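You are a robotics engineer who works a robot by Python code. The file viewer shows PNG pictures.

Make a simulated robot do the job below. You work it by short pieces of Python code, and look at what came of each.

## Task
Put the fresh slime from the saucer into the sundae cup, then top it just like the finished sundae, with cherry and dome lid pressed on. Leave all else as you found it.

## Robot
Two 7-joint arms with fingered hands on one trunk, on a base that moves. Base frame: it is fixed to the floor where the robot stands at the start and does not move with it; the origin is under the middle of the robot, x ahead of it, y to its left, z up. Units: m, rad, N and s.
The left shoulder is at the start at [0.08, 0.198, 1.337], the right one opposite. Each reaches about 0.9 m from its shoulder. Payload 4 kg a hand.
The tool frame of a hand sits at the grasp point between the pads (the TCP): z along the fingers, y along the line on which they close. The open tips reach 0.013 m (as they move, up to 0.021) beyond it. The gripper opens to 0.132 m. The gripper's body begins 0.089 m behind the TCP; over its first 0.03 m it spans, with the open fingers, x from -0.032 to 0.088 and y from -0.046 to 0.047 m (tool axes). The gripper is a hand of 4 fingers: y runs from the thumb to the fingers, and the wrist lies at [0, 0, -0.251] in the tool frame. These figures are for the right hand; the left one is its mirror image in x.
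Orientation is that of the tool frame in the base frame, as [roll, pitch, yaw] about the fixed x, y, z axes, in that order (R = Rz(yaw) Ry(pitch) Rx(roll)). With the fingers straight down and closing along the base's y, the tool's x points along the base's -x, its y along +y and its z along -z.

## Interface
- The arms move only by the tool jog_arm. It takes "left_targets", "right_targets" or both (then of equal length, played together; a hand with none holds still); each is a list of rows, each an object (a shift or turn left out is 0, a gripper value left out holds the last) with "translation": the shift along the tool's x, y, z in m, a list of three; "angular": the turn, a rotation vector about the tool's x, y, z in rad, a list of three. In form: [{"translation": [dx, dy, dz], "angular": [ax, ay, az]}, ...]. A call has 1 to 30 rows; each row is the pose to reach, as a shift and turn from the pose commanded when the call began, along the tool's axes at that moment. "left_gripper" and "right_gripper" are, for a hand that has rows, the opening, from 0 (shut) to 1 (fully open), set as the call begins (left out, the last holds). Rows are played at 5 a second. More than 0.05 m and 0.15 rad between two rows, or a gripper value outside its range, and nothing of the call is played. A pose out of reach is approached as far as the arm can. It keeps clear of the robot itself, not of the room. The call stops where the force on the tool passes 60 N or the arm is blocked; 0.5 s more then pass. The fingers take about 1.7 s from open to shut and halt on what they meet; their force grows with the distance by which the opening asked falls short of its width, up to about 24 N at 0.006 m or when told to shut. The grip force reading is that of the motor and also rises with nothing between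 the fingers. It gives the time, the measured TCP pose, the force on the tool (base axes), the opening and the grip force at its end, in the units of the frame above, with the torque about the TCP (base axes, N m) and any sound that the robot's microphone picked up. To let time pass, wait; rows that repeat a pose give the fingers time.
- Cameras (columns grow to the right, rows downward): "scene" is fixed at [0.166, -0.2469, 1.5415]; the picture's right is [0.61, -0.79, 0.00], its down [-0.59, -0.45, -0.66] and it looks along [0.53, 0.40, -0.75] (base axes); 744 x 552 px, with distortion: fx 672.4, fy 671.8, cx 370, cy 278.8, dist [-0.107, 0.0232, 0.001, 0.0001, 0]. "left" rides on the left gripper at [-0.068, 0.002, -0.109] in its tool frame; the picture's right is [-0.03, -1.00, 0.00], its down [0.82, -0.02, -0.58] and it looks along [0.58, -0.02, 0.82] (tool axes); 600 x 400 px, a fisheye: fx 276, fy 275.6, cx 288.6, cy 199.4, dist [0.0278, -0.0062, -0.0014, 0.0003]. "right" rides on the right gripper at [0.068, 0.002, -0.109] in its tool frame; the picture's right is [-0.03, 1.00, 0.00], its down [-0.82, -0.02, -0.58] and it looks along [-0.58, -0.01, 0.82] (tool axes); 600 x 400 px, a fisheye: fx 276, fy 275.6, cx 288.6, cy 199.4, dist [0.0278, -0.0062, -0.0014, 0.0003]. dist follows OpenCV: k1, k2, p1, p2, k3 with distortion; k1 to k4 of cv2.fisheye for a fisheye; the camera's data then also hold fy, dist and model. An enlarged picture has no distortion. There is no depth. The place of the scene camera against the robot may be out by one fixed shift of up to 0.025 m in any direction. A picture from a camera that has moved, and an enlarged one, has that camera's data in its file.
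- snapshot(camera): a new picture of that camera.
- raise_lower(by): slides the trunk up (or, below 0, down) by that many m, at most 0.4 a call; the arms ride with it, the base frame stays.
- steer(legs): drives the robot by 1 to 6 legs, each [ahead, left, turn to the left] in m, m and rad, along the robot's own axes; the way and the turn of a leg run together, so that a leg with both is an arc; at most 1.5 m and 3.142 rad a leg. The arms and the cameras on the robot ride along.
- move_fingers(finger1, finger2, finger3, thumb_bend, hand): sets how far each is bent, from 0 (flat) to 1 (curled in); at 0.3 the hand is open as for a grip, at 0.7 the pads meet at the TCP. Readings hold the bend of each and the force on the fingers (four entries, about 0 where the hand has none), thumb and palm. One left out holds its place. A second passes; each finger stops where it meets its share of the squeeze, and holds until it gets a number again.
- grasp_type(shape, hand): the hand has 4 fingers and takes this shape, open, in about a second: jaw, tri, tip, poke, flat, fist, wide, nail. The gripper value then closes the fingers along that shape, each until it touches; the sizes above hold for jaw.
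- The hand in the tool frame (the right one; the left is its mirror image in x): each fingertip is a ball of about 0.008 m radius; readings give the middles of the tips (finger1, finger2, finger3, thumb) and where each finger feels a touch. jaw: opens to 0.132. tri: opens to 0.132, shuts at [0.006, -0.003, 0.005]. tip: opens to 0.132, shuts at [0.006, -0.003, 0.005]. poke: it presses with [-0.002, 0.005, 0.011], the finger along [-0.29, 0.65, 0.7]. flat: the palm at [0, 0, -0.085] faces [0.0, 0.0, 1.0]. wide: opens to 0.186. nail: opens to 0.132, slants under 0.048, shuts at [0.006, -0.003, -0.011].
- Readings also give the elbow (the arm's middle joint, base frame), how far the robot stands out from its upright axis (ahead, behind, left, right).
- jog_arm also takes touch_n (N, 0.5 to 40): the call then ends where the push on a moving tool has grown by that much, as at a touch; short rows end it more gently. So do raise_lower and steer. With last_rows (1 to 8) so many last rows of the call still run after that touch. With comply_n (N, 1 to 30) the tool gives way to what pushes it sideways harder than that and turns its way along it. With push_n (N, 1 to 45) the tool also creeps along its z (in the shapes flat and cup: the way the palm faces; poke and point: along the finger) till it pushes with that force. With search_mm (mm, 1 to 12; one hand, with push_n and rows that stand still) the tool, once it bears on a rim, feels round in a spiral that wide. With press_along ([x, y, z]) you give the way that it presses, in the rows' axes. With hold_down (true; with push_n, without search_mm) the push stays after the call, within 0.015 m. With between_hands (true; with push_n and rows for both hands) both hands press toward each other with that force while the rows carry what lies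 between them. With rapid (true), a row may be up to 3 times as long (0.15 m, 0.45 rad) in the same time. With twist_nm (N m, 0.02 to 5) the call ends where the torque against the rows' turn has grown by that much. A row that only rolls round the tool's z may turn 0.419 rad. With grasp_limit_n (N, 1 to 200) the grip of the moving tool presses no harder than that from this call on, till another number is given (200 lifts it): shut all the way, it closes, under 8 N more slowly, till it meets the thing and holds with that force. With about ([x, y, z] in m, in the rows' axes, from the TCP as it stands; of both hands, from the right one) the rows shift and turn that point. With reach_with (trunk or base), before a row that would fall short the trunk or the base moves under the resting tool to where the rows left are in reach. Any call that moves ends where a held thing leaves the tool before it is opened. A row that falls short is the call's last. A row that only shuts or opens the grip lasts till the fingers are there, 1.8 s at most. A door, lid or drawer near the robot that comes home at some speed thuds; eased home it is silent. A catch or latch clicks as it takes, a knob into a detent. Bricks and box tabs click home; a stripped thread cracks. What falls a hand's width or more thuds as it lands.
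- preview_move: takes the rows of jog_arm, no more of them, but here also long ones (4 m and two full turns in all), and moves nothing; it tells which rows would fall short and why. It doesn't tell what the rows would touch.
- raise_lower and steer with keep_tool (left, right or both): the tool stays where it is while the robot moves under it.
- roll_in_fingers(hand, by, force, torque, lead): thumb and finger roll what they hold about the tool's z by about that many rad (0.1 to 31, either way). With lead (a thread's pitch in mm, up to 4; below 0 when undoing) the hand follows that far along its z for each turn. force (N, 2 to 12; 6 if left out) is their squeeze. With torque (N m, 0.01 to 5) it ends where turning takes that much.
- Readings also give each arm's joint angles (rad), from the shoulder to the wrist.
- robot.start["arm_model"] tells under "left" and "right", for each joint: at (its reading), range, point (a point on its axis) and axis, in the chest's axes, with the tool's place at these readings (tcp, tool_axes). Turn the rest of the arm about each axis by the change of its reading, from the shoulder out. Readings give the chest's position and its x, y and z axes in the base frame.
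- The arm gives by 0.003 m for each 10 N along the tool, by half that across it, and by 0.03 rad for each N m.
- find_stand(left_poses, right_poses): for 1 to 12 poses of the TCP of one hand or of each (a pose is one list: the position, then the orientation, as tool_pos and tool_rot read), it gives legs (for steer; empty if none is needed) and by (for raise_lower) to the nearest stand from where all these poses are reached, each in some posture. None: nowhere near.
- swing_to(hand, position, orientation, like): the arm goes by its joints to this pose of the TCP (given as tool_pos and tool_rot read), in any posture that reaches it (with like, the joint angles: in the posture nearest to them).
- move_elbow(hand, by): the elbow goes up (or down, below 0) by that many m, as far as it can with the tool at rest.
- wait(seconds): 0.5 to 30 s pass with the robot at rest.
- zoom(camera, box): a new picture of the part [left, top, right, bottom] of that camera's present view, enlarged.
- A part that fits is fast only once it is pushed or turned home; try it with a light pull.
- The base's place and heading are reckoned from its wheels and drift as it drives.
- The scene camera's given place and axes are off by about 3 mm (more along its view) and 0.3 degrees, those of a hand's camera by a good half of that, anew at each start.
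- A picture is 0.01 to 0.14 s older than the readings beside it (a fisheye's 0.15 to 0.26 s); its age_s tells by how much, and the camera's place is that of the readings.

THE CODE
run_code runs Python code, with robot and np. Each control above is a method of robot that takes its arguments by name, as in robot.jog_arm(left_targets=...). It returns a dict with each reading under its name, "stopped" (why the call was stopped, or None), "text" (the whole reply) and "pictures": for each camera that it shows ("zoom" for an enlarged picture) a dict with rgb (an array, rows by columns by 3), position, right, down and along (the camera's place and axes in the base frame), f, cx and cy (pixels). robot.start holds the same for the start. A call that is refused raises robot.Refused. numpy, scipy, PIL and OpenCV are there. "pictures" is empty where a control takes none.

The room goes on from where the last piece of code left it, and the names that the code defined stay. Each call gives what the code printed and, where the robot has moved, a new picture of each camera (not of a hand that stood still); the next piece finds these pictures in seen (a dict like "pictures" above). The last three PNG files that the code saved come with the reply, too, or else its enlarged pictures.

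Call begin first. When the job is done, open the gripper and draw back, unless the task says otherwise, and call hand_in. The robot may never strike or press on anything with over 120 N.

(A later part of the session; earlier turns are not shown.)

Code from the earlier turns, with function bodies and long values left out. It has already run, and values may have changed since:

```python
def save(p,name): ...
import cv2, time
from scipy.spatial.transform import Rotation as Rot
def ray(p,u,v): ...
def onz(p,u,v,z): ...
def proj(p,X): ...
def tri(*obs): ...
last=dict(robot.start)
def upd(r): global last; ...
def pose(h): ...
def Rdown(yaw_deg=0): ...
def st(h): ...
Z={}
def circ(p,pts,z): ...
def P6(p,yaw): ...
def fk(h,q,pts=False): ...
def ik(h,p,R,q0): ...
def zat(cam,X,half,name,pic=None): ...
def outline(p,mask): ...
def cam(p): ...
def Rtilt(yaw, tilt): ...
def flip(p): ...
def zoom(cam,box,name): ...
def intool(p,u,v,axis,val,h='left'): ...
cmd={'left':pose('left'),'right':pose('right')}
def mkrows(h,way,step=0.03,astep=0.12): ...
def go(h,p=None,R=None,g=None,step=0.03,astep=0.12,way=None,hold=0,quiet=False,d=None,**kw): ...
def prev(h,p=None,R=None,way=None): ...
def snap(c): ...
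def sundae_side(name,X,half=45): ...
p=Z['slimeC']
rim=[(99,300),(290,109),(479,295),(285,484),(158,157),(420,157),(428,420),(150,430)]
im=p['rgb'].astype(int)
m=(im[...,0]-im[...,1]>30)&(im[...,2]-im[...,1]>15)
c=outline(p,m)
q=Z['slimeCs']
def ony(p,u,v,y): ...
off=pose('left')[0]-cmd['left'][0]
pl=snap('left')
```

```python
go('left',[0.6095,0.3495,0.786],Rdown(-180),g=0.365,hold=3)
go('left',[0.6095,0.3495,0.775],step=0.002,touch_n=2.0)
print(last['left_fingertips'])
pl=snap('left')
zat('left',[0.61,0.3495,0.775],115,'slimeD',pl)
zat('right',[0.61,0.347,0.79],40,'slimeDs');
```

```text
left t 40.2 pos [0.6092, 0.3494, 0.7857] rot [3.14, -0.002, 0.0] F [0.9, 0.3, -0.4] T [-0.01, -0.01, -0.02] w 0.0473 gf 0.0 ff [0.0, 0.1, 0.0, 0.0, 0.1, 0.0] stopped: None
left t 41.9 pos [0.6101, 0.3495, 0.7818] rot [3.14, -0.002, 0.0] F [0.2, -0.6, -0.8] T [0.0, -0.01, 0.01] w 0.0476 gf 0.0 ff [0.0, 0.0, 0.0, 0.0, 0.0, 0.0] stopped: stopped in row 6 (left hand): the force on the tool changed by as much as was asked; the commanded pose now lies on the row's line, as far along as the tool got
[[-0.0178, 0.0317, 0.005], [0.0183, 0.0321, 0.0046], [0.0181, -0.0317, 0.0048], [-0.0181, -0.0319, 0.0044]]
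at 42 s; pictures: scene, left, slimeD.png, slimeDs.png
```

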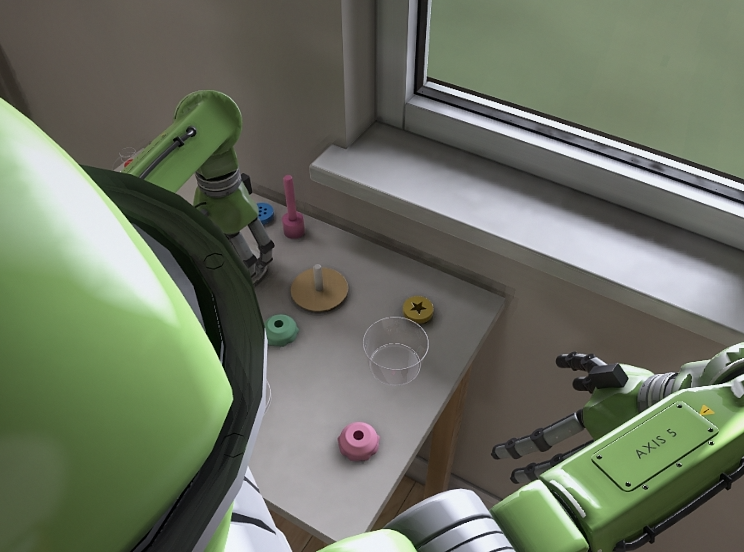

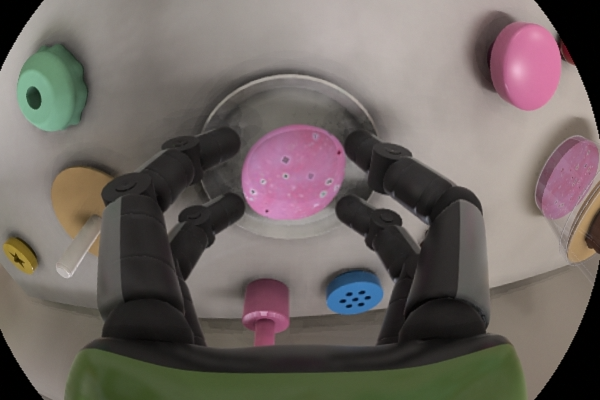

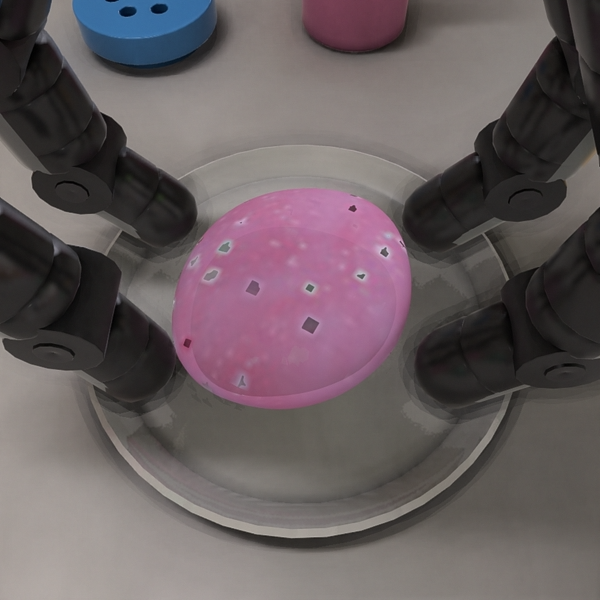

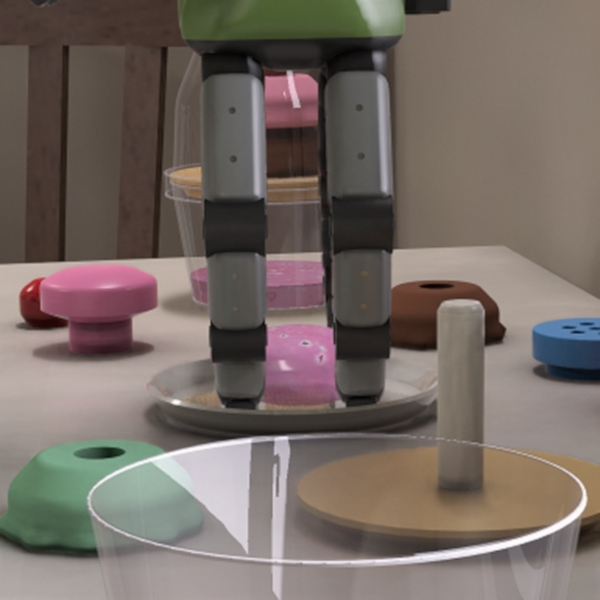

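```python
go('left',g=0.2,grasp_limit_n=3,hold=3)
print(last['left_fingertips'])
pl=snap('left')
zat('left',[0.61,0.3495,0.775],115,'slimeD',pl)
zat('right',[0.61,0.347,0.79],40,'slimeDs');
```

```text
left t 43.4 pos [0.61, 0.3495, 0.7819] rot [3.14, -0.002, 0.0] F [-0.1, -0.6, 0.0] T [-0.01, 0.03, 0.01] w 0.0252 gf 1.4 ff [0.0, 0.1, 0.0, 0.0, 0.0, 0.1] stopped: None
[[-0.0176, 0.0186, 0.0046], [0.0171, 0.019, 0.0042], [0.0185, -0.0191, 0.0048], [-0.0178, -0.0189, 0.0044]]
at 43 s; pictures: scene, left, slimeD.png, slimeDs.png
```

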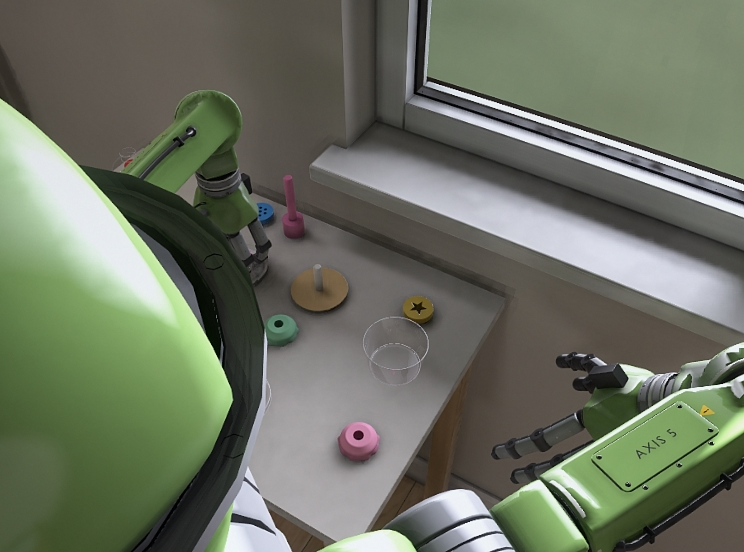

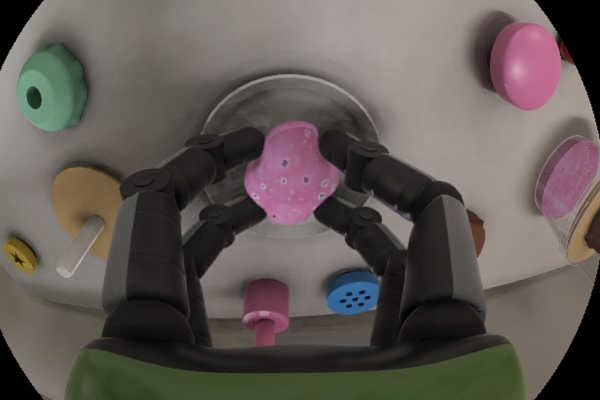

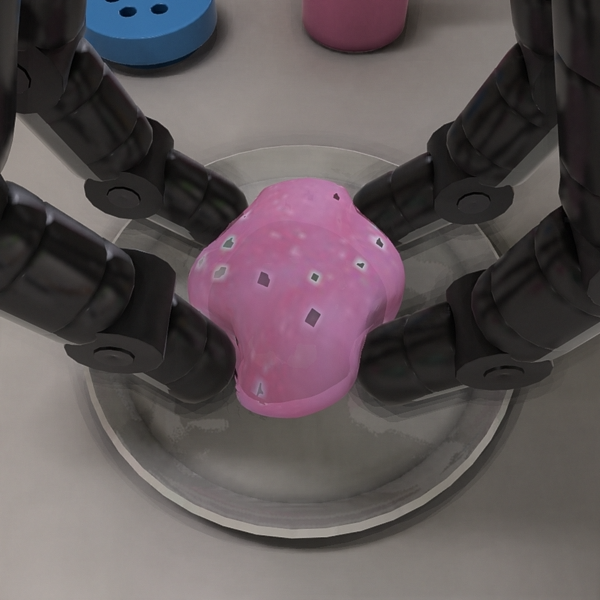

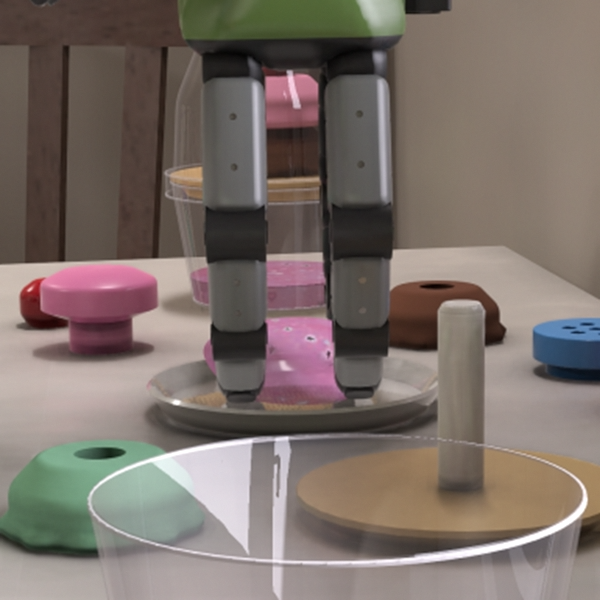

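```python
go('left',d=[0,0,0.03],step=0.008)
zat('right',[0.61,0.347,0.79],40,'slimeDs');
```

```text
left t 44.6 pos [0.6081, 0.349, 0.8119] rot [3.14, -0.004, 0.0] F [-0.1, -0.5, -0.9] T [0.01, -0.02, 0.0] w 0.0226 gf 0.1 ff [0.0, 0.0, 0.0, 0.1, 0.0, 0.1] stopped: None
at 45 s; pictures: scene, left, slimeDs.png
```

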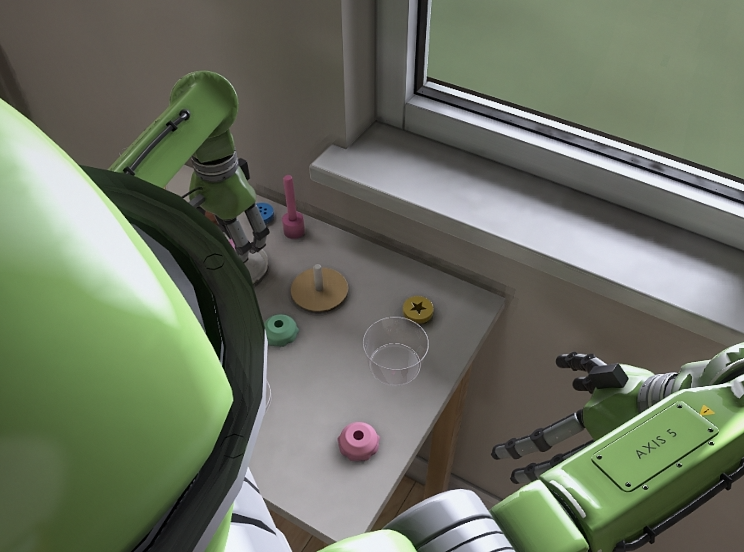

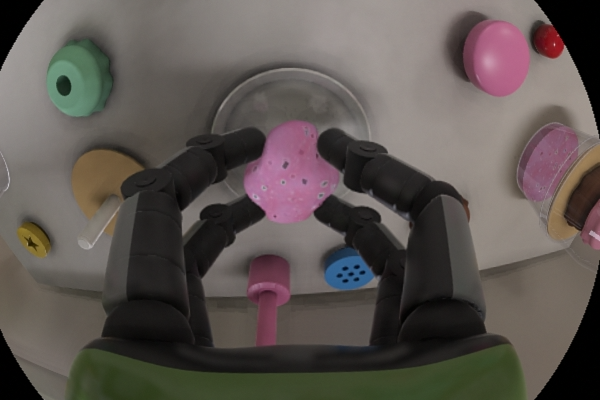

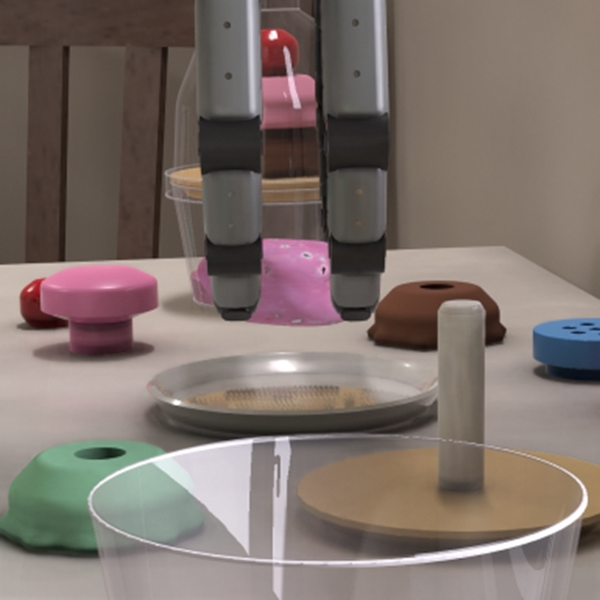

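```python
go('left',way=[([0.60,0.34,0.85],Rdown(-180)),([0.595,0.2,0.85],None),([0.613,0.046,0.85],None)],g=0.16,step=0.028,hold=1)
pl=snap('left')
zat('left',[0.613,0.046,0.80],125,'cupE',pl)
zat('right',[0.613,0.046,0.815],65,'cupEs');
```

```text
left t 48.0 pos [0.6117, 0.046, 0.848] rot [-3.138, 0.001, 0.001] F [0.7, 0.8, -0.3] T [0.01, -0.02, 0.03] w 0.0179 gf 0.3 ff [0.1, 0.1, 0.0, 0.0, 0.0, 0.0] stopped: None
at 48 s; pictures: scene, left, cupE.png, cupEs.png
```

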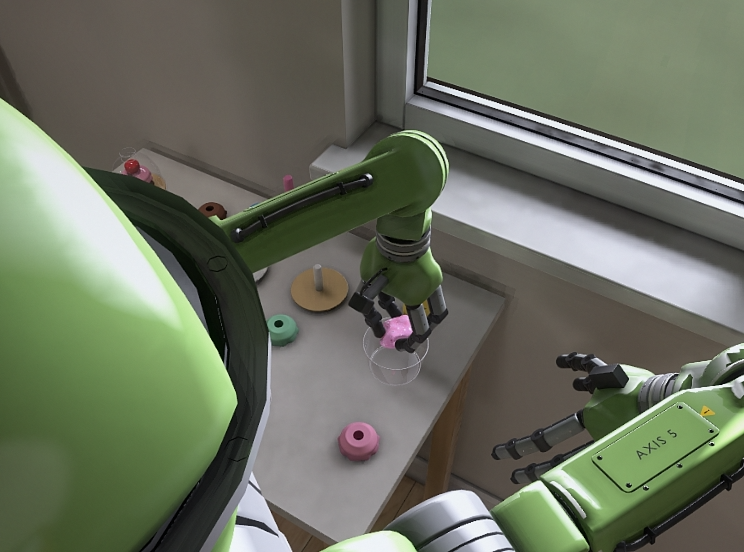

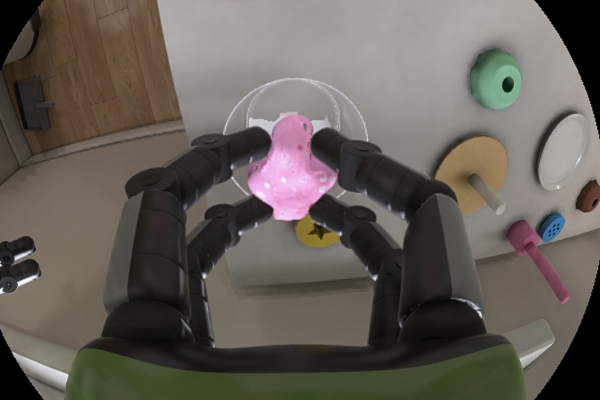

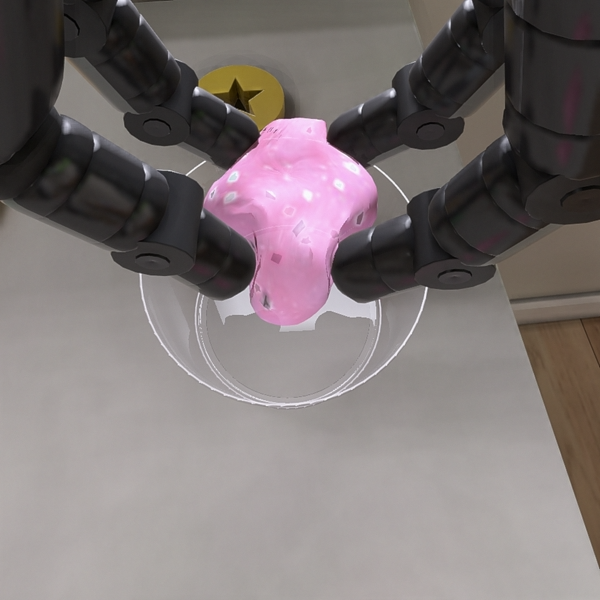

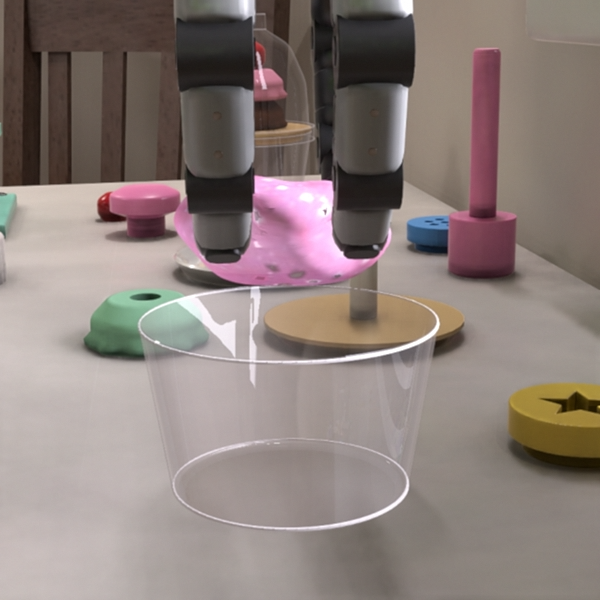

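```python
p=Z['cupE']
rim=[(139,273),(143,305),(170,355),(220,393),(283,406),(340,395),(400,348),(427,290),(190,172),(392,181)]
for z in (0.81,0.815,0.82): print(z,circ(p,rim,z))
bot=[(196,315),(215,372),(286,404),(355,372),(381,310)]
print(circ(p,bot,0.762))
q=Z['cupEs']
print('rim',ony(q,139,326,0.047),ony(q,439,324,0.047),'tips',ony(q,223,236,0.029),ony(q,361,234,0.029))
```

```text
0.81 (array([0.6123, 0.0504, 0.0431]), np.float64(0.00025341676854321454))
0.815 (array([0.61  , 0.0501, 0.0416]), np.float64(0.00024478540713015334))
0.82 (array([0.6076, 0.0499, 0.0401]), np.float64(0.00023615404574060805))
(array([0.6132, 0.0503, 0.0347]), np.float64(0.0005149178247160768))
rim [0.5672 0.047  0.8088] [0.6533 0.047  0.8073] tips [0.5922 0.029  0.8379] [0.6291 0.029  0.8376]
at 48 s; pictures: none, as the robot has not moved
```

```python
off=pose('left')[0]-cmd['left'][0]
go('left',np.array([0.612,0.050,0.829])-off,step=0.005,touch_n=2.5)
zat('right',[0.613,0.046,0.805],65,'cupEs')
go('left',g=0.45,hold=5)
pl=snap('left')
zat('left',[0.613,0.046,0.79],125,'cupE',pl)
zat('right',[0.613,0.046,0.805],65,'cupEs2');
```

```text
left t 49.8 pos [0.6132, 0.0504, 0.8279] rot [-3.138, 0.001, 0.001] F [-0.2, 0.3, -0.4] T [-0.02, -0.03, -0.02] w 0.0179 gf 0.2 ff [0.0, 0.1, 0.0, 0.0, 0.0, 0.0] stopped: None
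left t 51.8 pos [0.6132, 0.0504, 0.8281] rot [-3.138, 0.001, 0.001] F [-0.6, -1.0, 0.7] T [-0.02, 0.0, -0.01] w 0.0593 gf 0.1 ff [0.1, 0.1, 0.0, 0.0, 0.0, 0.0] stopped: None
at 52 s; pictures: scene, left, cupEs.png, cupE.png, cupEs2.png
```

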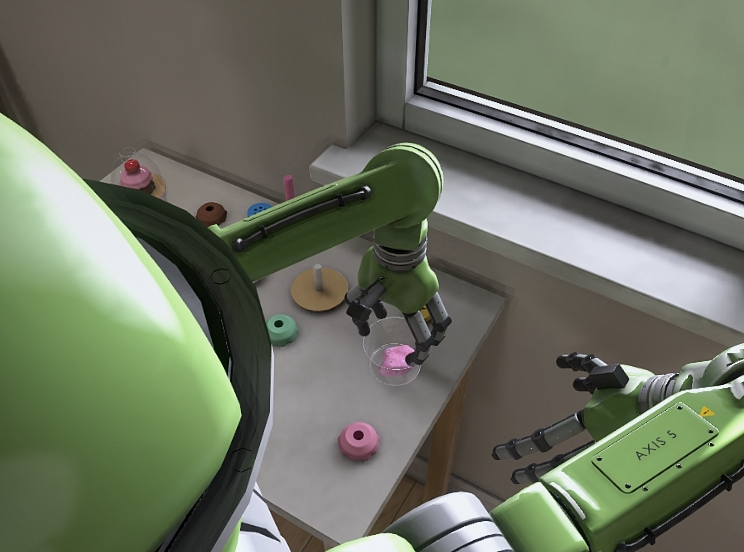

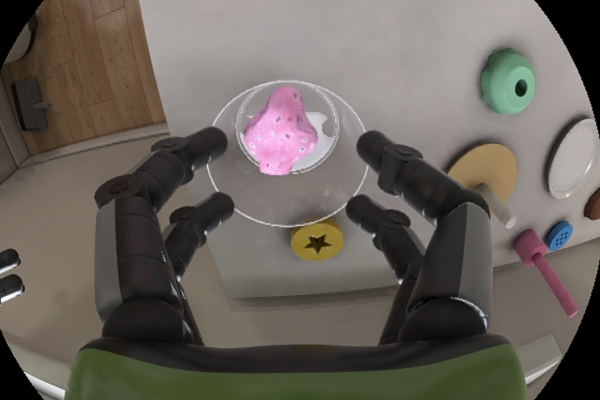

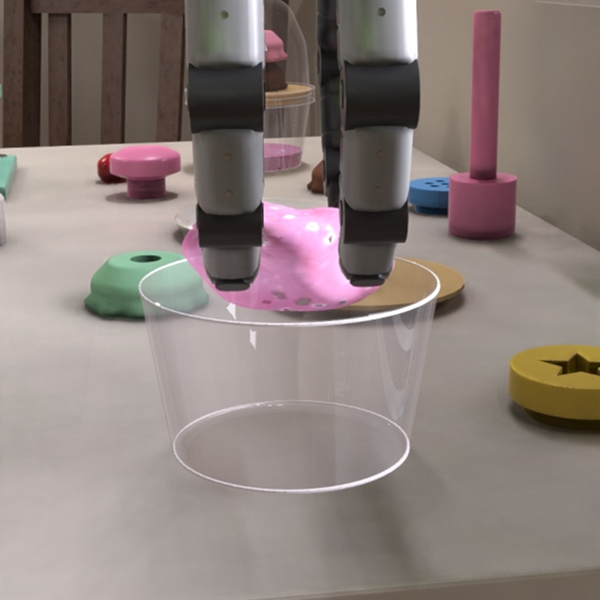

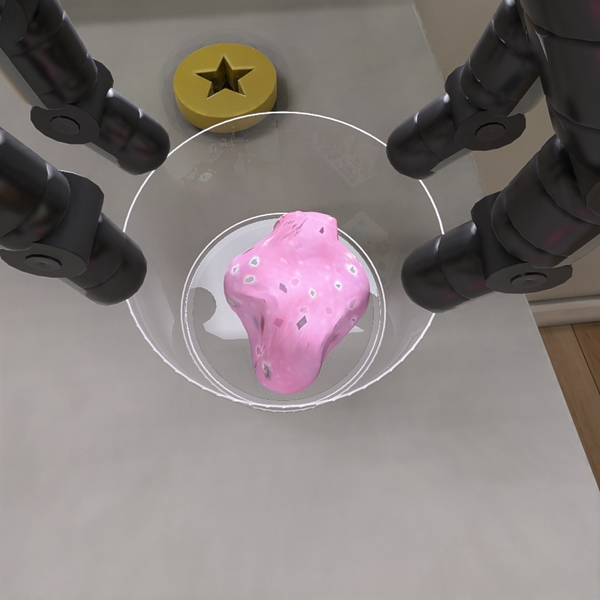

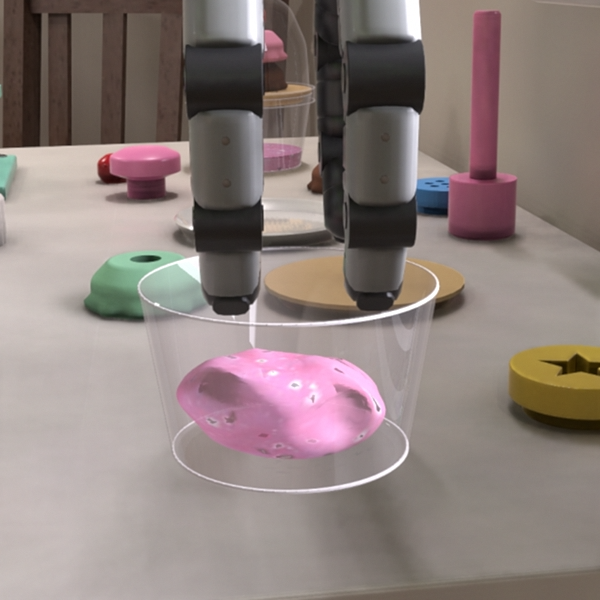

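```python
p=Z['cupE']
rim=[(283,112),(200,130),(360,130),(128,216),(438,216),(140,325),(428,325),(200,386),(370,384),(283,411)]
for z in (0.808,0.811,0.814): print(z,circ(p,rim,z))
Z['cupRef']=p; Z['cupRefS']=Z['cupEs2']
go('left',[0.612,0.06,0.88])
r=upd(robot.grasp_type(shape='tip',hand='left')); print(last['left_fingertips'],last['left_gripper_width'],last['left_bend'])
go('left',[0.645,0.217,0.87],g=0.25,hold=4)
print(last['left_fingertips'],last['left_gripper_width'],last['left_bend'])
pl=snap('left')
zat('left',[0.653,0.217,0.81],110,'discC',pl)
zat('right',[0.653,0.217,0.82],50,'discCs');
```

```text
0.808 (array([0.6135, 0.0494, 0.0438]), np.float64(0.0008571313249972762))
0.811 (array([0.612 , 0.0493, 0.0428]), np.float64(0.000837259656372151))
0.814 (array([0.6104, 0.0493, 0.0418]), np.float64(0.0008173879879195267))
left t 52.7 pos [0.6099, 0.0609, 0.8765] rot [-3.14, -0.004, 0.002] F [-0.5, -0.2, -0.3] T [-0.01, 0.01, -0.04] w 0.0593 gf 0.0 ff [0.0, 0.1, 0.0, 0.0, 0.0, 0.0] stopped: None
[[-0.018, 0.0735, 0.0057], [0.0178, 0.0738, 0.006], [0.0173, -0.0733, 0.0047], [-0.018, -0.0729, 0.0048]] 0.1235 [0.31, 0.31, 0.31, 0.33]
left t 56.1 pos [0.6448, 0.2187, 0.8679] rot [-3.139, 0.001, -0.001] F [-0.4, 0.1, 0.5] T [0.01, -0.03, -0.01] w 0.0336 gf 0.2 ff [0.0, 0.0, 0.0, 0.0, 0.0, 0.0] stopped: None
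[[-0.0182, 0.0219, 0.0049], [0.018, 0.022, 0.0043], [0.0181, -0.0219, 0.0044], [-0.0175, -0.025, 0.0045]] 0.0336 [0.62, 0.62, 0.62, 0.59]
at 56 s; pictures: scene, left, discC.png, discCs.png
```

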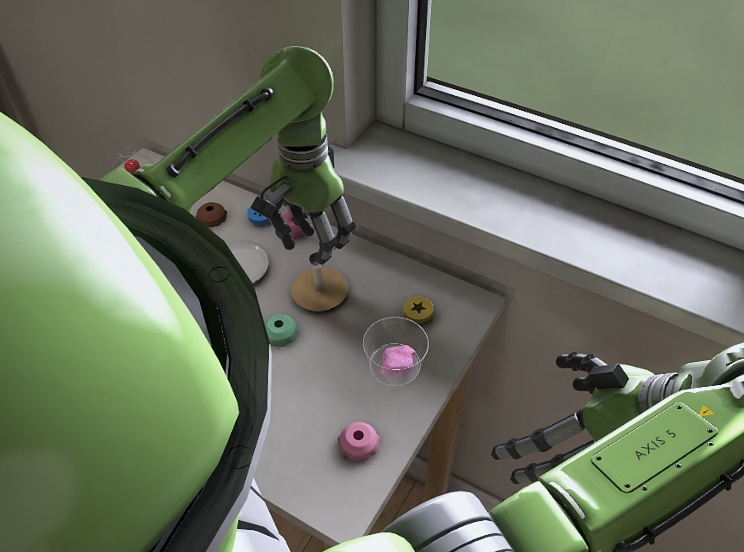

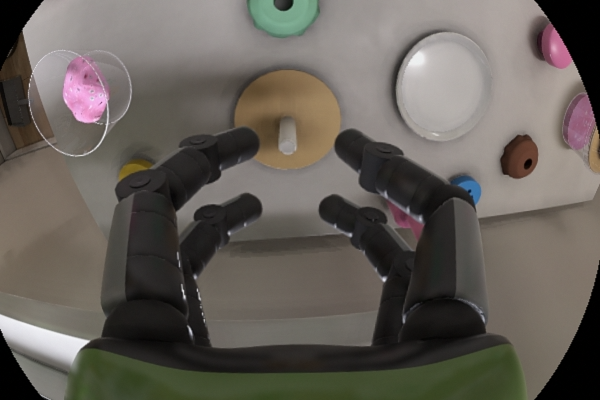

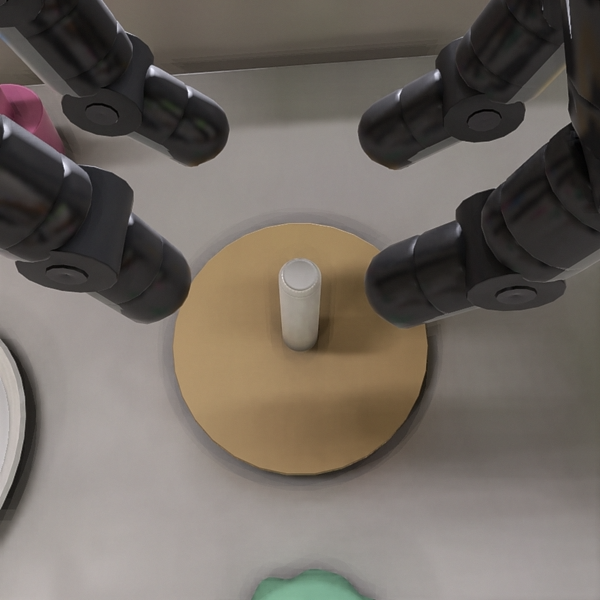

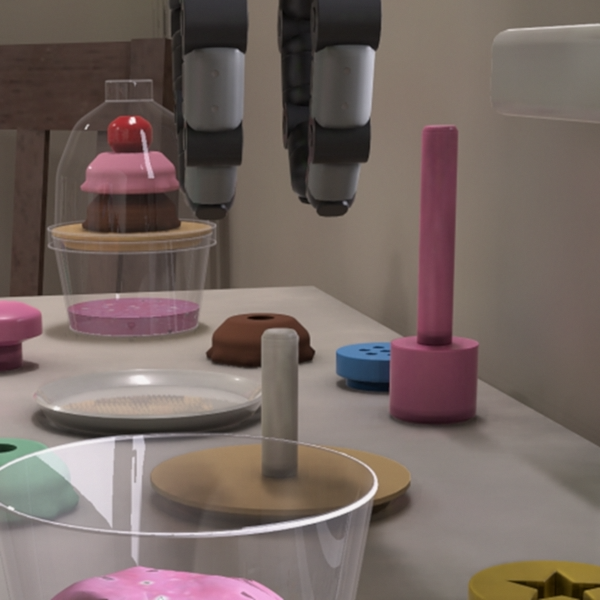

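```python
go('left',g=0.0,hold=4,grasp_limit_n=8)
print(last['left_fingertips'],last['left_gripper_width'],last['left_bend'])
zoom('left',[190,90,400,270],'tipshut')
zat('right',[0.653,0.217,0.87],35,'tipshutS');
```

```text
left t 58.6 pos [0.6448, 0.2187, 0.8678] rot [-3.139, 0.001, -0.001] F [0.4, -0.4, -0.4] T [0.0, 0.01, 0.04] w 0.0001 gf 8.0 ff [0.0, 0.0, 0.0, 0.0, 0.1, 0.1] stopped: None
[[-0.0174, 0.008, 0.0061], [0.0181, 0.0065, 0.0049], [0.0187, -0.0044, 0.0049], [-0.0176, -0.004, 0.0063]] 0.0001 [0.7, 0.71, 0.71, 0.7]
at 60 s; pictures: scene, left, tipshut.png, tipshutS.png
```

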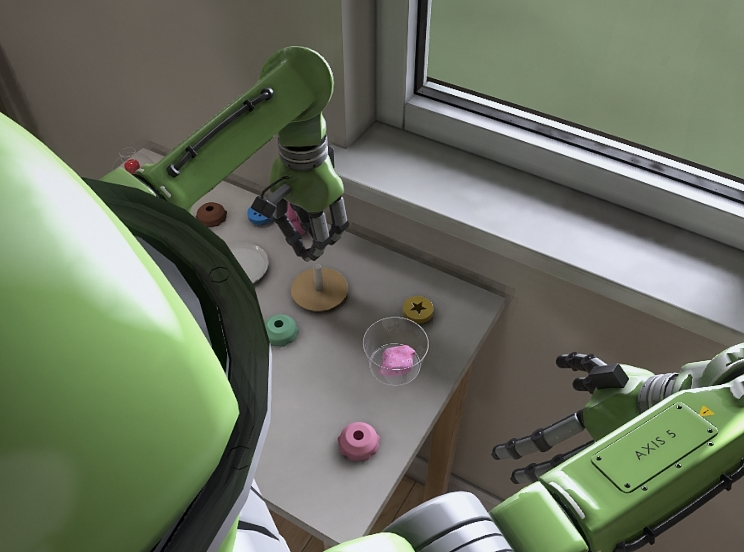

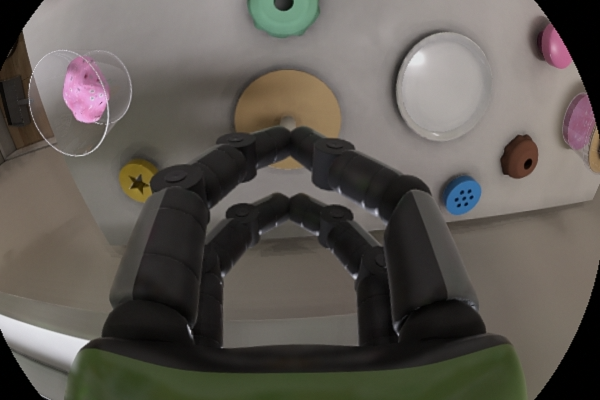

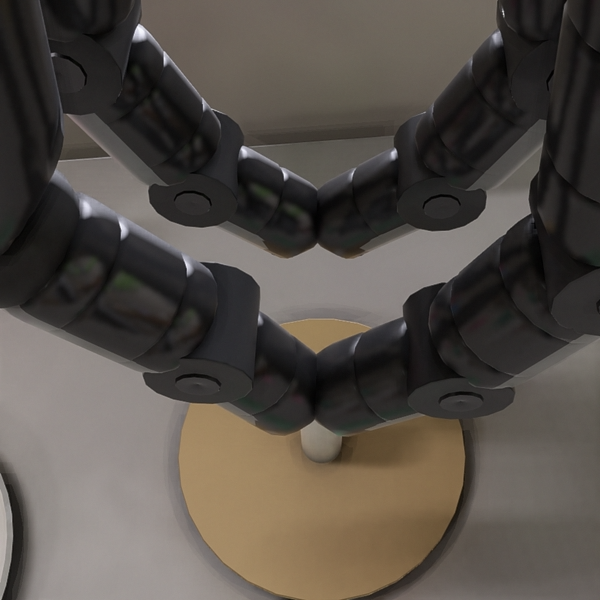

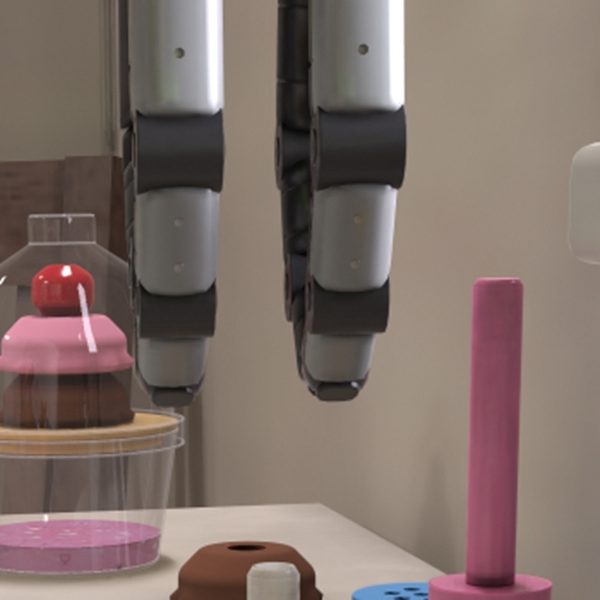

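```python
p=Z['discC']
im=p['rgb'].astype(int); m=(im[...,0]-im[...,2]>45)&(im[...,1]-im[...,2]>20)
c=outline(p,m); c=c[(c[:,1]>330)|((c[:,1]<245))]
for z in (0.766,0.769,0.772): print(z,circ(p,c[::6],z))
for z in (0.808,0.811,0.814): print(z,onz(p,299.5,274,z))
q=Z['discCs']
print('peg top',ony(q,280,331,0.217),'base',ony(q,280,472,0.217),'disc L/R',ony(q,150,479,0.217),ony(q,411,481,0.217),'peg w',ony(q,261,400,0.217),ony(q,298,400,0.217))
print('tips',ony(q,212,197,0.197),ony(q,332,195,0.197))
for nm in ('cherryA','cherryB'):
    p=Z[nm]; im=p['rgb'].astype(int); m=(im[...,0]-im[...,1]>50)&(im[...,2]<90)
    c=outline(p,m); P=np.array([onz(p,u,v,0.773)[:2] for u,v in c[::5]]); print(cv2.fitEllipse((P*1000).astype(np.float32)))
```

```text
0.766 (array([0.6497, 0.217 , 0.0427]), np.float64(0.00037861161192732223))
0.769 (array([0.6486, 0.217 , 0.0421]), np.float64(0.00037325390046465123))
0.772 (array([0.6476, 0.217 , 0.0415]), np.float64(0.00036789618900878035))
0.808 [0.6526 0.217  0.808 ]
0.811 [0.6513 0.217  0.811 ]
0.814 [0.6499 0.2169 0.814 ]
peg top [0.6493 0.217  0.8126] base [0.6494 0.217  0.7652] disc L/R [0.6062 0.217  0.7638] [0.6932 0.217  0.7611] peg w [0.6431 0.217  0.7899] [0.6553 0.217  0.7896]
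tips [0.6263 0.197  0.8579] [0.663  0.197  0.8578]
((519.7300415039062, 516.9892578125), (22.781047821044922, 23.504159927368164), 129.1658935546875)
((515.4134521484375, 517.2396240234375), (22.721418380737305, 26.175025939941406), 67.31892395019531)
at 60 s; pictures: none, as the robot has not moved
```

```python
r=upd(robot.grasp_type(shape='jaw',hand='left'))
def gom(p,R=None,**kw):
    # aim the measured pose at p
    off=pose('left')[0]-cmd['left'][0]
    return go('left',np.array(p,float)-off,R,**kw)
gom([0.6673,0.217,0.84],g=0.25,hold=5)
gom([0.6673,0.217,0.803],step=0.005,touch_n=2.5)
print(last['left_fingertips'])
pl=snap('left')
zat('left',[0.649,0.217,0.795],100,'discD',pl)
zat('right',[0.655,0.217,0.795],35,'discDs');
```

```text
left t 64.4 pos [0.6665, 0.2168, 0.8383] rot [-3.139, 0.001, -0.001] F [-0.1, -0.9, 1.0] T [0.02, 0.03, 0.0] w 0.0368 gf 0.9 ff [0.1, 0.0, 0.0, 0.0, 0.0, 0.0] stopped: None
left t 66.4 pos [0.6686, 0.2156, 0.8042] rot [-3.139, 0.001, -0.001] F [1.0, 0.6, 0.4] T [-0.02, 0.02, 0.01] w 0.034 gf 0.0 ff [0.0, 0.0, 0.0, 0.1, 0.1, 0.0] stopped: None
[[-0.0179, 0.024, 0.0048], [0.0178, 0.0238, 0.0041], [0.0184, -0.0243, 0.0049], [-0.0178, -0.0247, 0.0054]]
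at 66 s; pictures: scene, left, discD.png, discDs.png
```

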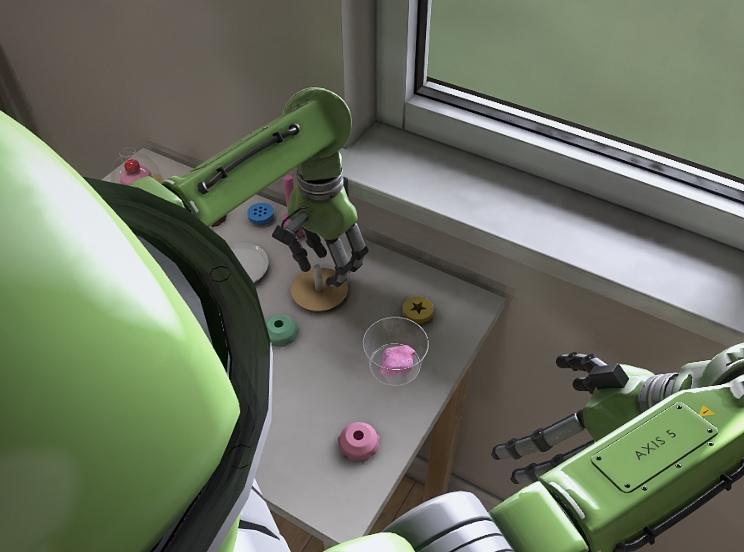

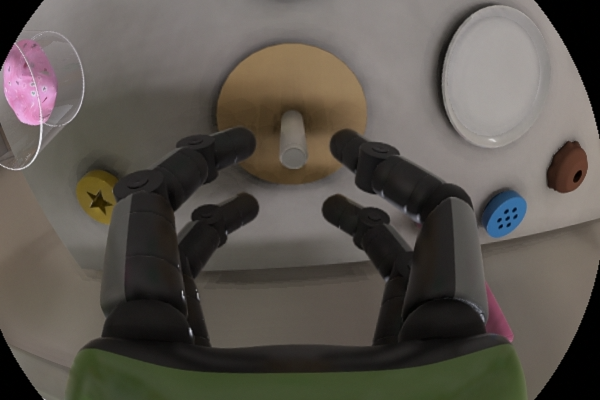

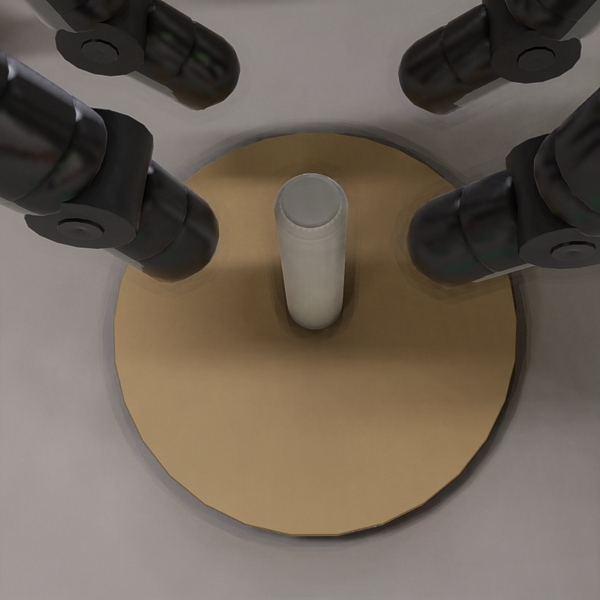

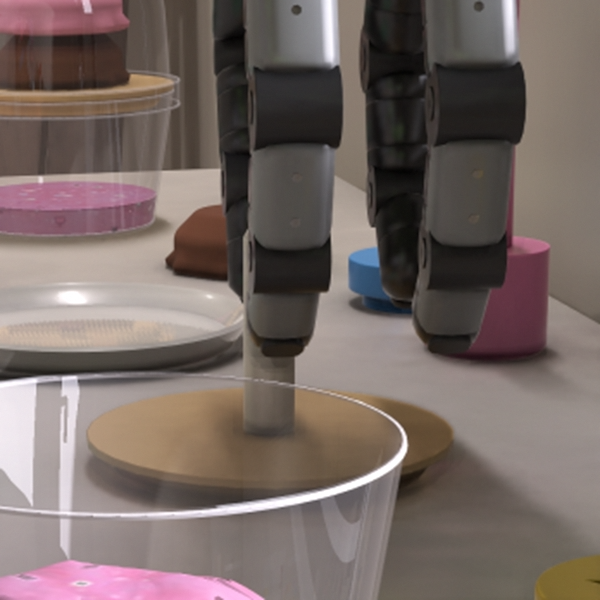

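```python
q=Z['discDs']
print(ony(q,282,325,0.1916),ony(q,449,322,0.1916),ony(q,270,400,0.217))
go('left',g=0.0,grasp_limit_n=8,hold=3)
print(last['left_fingertips'])
zat('left',[0.649,0.217,0.795],100,'discD',pl)
go('left',d=[0,0,0.02],step=0.005,hold=1)
zat('left',[0.649,0.217,0.795],100,'discE',pl)
zat('right',[0.655,0.217,0.805],35,'discDs');
```

```text
[0.6495 0.1916 0.7954] [0.6865 0.1916 0.7952] [0.6495 0.217  0.7719]
left t 68.4 pos [0.6684, 0.2155, 0.8042] rot [-3.139, 0.001, -0.001] F [0.7, 0.6, -0.5] T [-0.02, -0.01, -0.03] w 0.0068 gf 7.4 ff [7.1, 0.1, 0.1, 0.0, 7.2, 0.0] stopped: None
[[-0.0179, 0.0099, 0.0057], [0.0179, 0.0062, 0.0047], [0.0178, -0.0057, 0.0037], [-0.0177, -0.0131, 0.0055]]
left t 69.6 pos [0.6697, 0.2164, 0.825] rot [-3.139, -0.001, -0.001] F [0.9, 0.0, 0.4] T [0.01, -0.03, -0.01] w 0.0068 gf 7.9 ff [7.3, 0.0, 0.1, 0.0, 7.4, 0.0] stopped: None
at 70 s; pictures: scene, left, discD.png, discE.png, discDs.png
```

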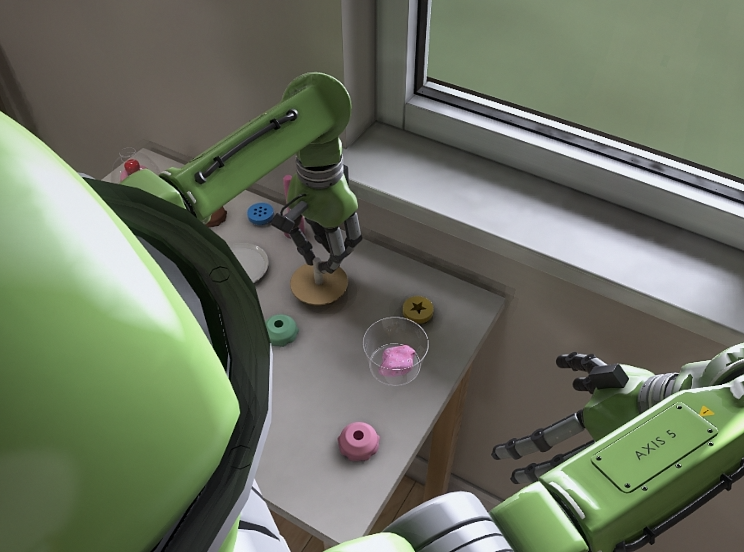

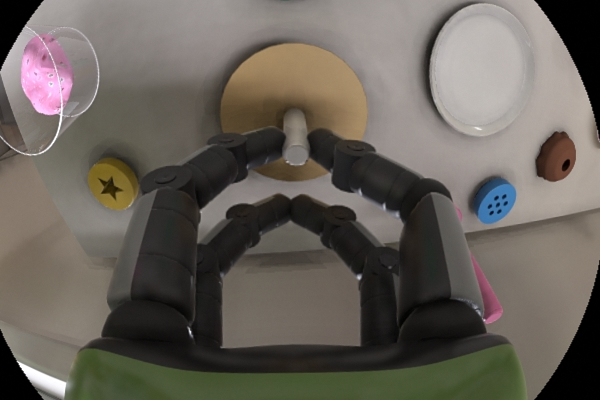

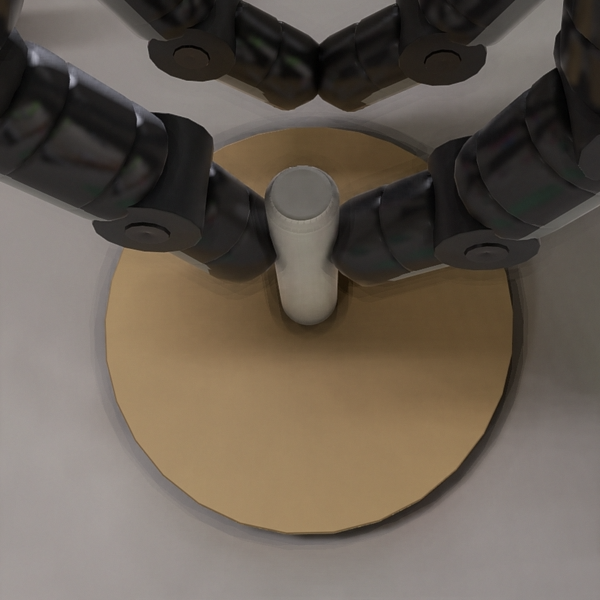

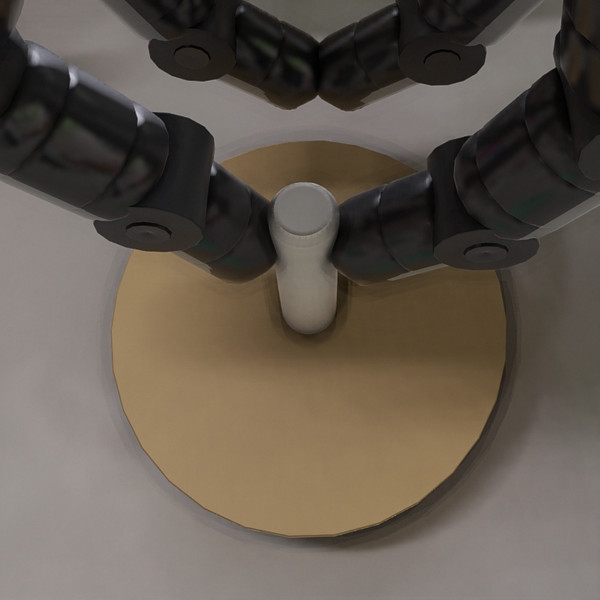

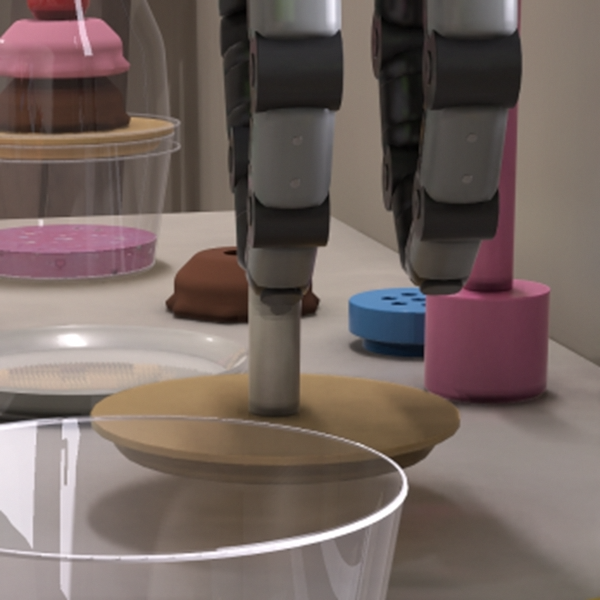

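```python
def discfit(p,ztool=None):
    im=p['rgb'].astype(int); m=(im[...,0]-im[...,2]>35)&(im[...,1]-im[...,2]>15)
    c=outline(p,m); return c[:,0].min(),c[:,0].max(),c[:,1].max()
print(discfit(Z['discD']),discfit(Z['discE']))
for i in range(2):
    upd(robot.wait(seconds=1.5)); st('left')
    zat('left',[0.649,0.217,0.795],100,'discF',pl); print(discfit(Z['discF']))
```

```text
(np.float64(105.0), np.float64(511.0), np.float64(533.0)) (np.float64(111.0), np.float64(505.0), np.float64(536.0))
left t 71.1 pos [0.6695, 0.2163, 0.8254] rot [-3.139, 0.001, -0.001] F [-0.4, -0.3, 0.7] T [-0.01, -0.03, 0.01] w 0.0068 gf 7.9 ff [7.4, 0.0, 0.0, 0.1, 7.4, 0.0] stopped: None
(np.float64(114.0), np.float64(502.0), np.float64(536.0))
left t 72.6 pos [0.6695, 0.2163, 0.8254] rot [-3.139, 0.001, -0.001] F [-1.5, -0.4, -0.6] T [0.01, 0.02, 0.02] w 0.0068 gf 8.2 ff [7.5, 0.1, 0.0, 0.0, 7.5, 0.0] stopped: None
(np.float64(114.0), np.float64(502.0), np.float64(536.0))
at 73 s; pictures: scene, discF.png
```

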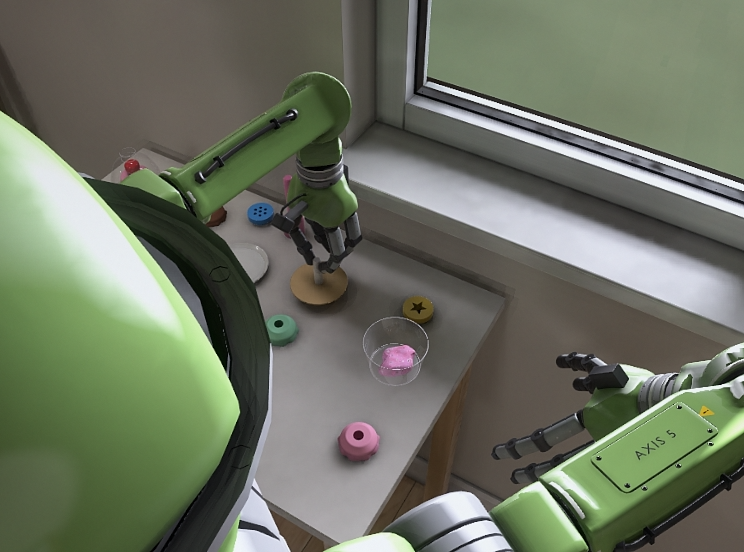

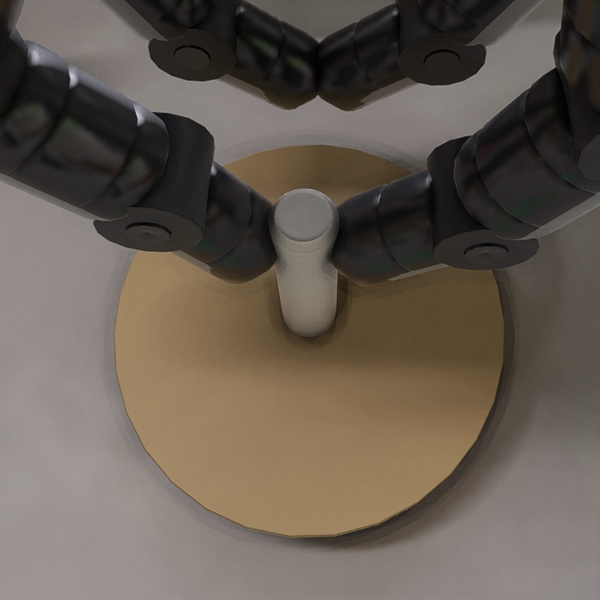

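```python
p0=cmd['left'][0].copy()
go('left',way=[(p0+[0,-0.02,0.005],None),(p0+[0,0.0,0.0],None),(p0+[0,0.0,0.008],None),(p0,None)],step=0.008,hold=2)
zat('left',[0.649,0.217,0.795],100,'discF',pl); print(discfit(Z['discF']))
zat('right',[0.655,0.217,0.805],35,'discDs');
```

```text
left t 74.7 pos [0.6689, 0.2177, 0.8246] rot [-3.139, 0.001, -0.001] F [0.3, -0.3, -0.9] T [0.0, -0.01, 0.0] w 0.0068 gf 8.6 ff [7.4, 0.0, 0.0, 0.0, 7.4, 0.0] stopped: None
(np.float64(114.0), np.float64(503.0), np.float64(537.0))
at 75 s; pictures: scene, discF.png, discDs.png
```

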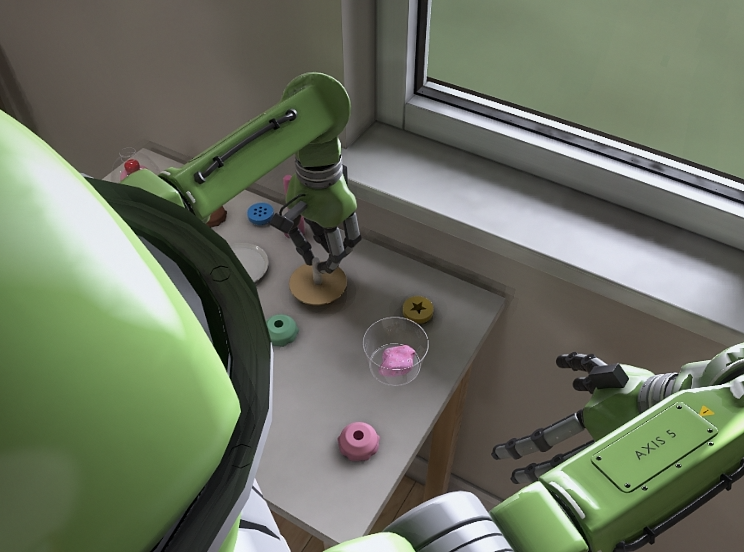

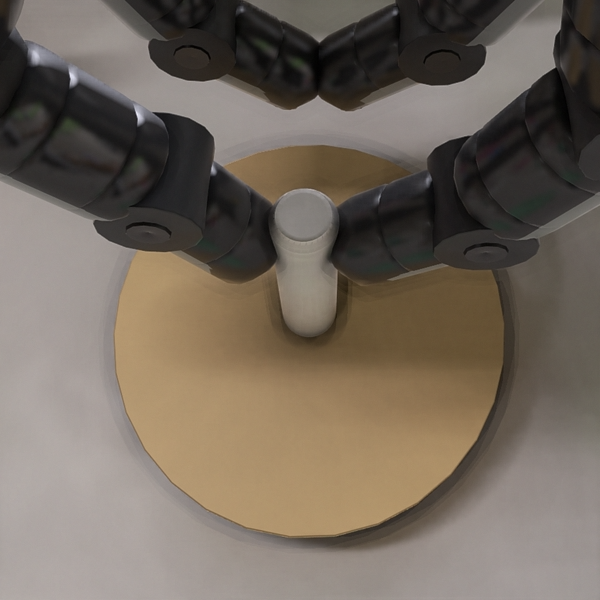

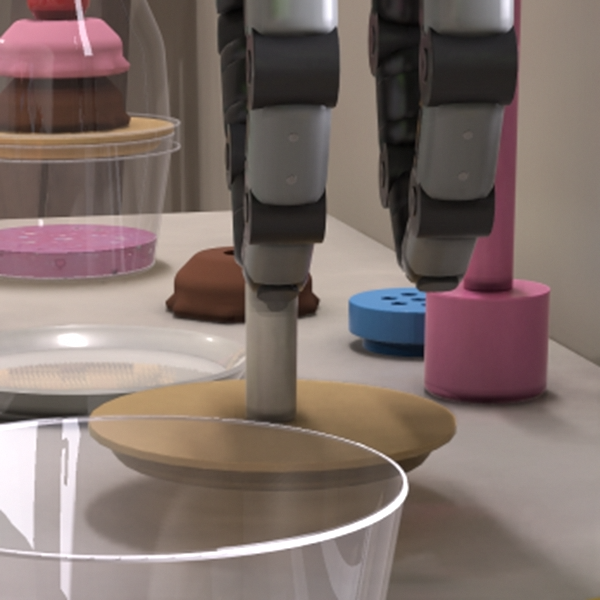

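```python
go('left',way=[([0.66,0.21,0.89],None),([0.631,0.048,0.89],None)],step=0.02)
gom([0.631,0.048,0.875],step=0.008,hold=2)
pl=snap('left')
zat('left',[0.612,0.049,0.82],100,'discG',pl)
zat('right',[0.612,0.049,0.815],55,'discGs')
zoom('scene',[335,285,459,390],'discGc');
```

```text
left t 77.9 pos [0.6315, 0.0478, 0.8851] rot [-3.137, 0.001, 0.001] F [-0.2, 0.3, 0.0] T [0.01, 0.03, -0.01] w 0.0068 gf 8.6 ff [7.4, 0.1, 0.1, 0.0, 7.3, 0.0] stopped: None
left t 78.7 pos [0.6311, 0.0479, 0.877] rot [-3.139, 0.001, 0.001] F [0.1, -0.5, 0.2] T [-0.01, -0.01, 0.01] w 0.0068 gf 7.7 ff [7.5, 0.0, 0.0, 0.0, 7.4, 0.0] stopped: None
at 79 s; pictures: scene, left, discG.png, discGs.png, discGc.png
```

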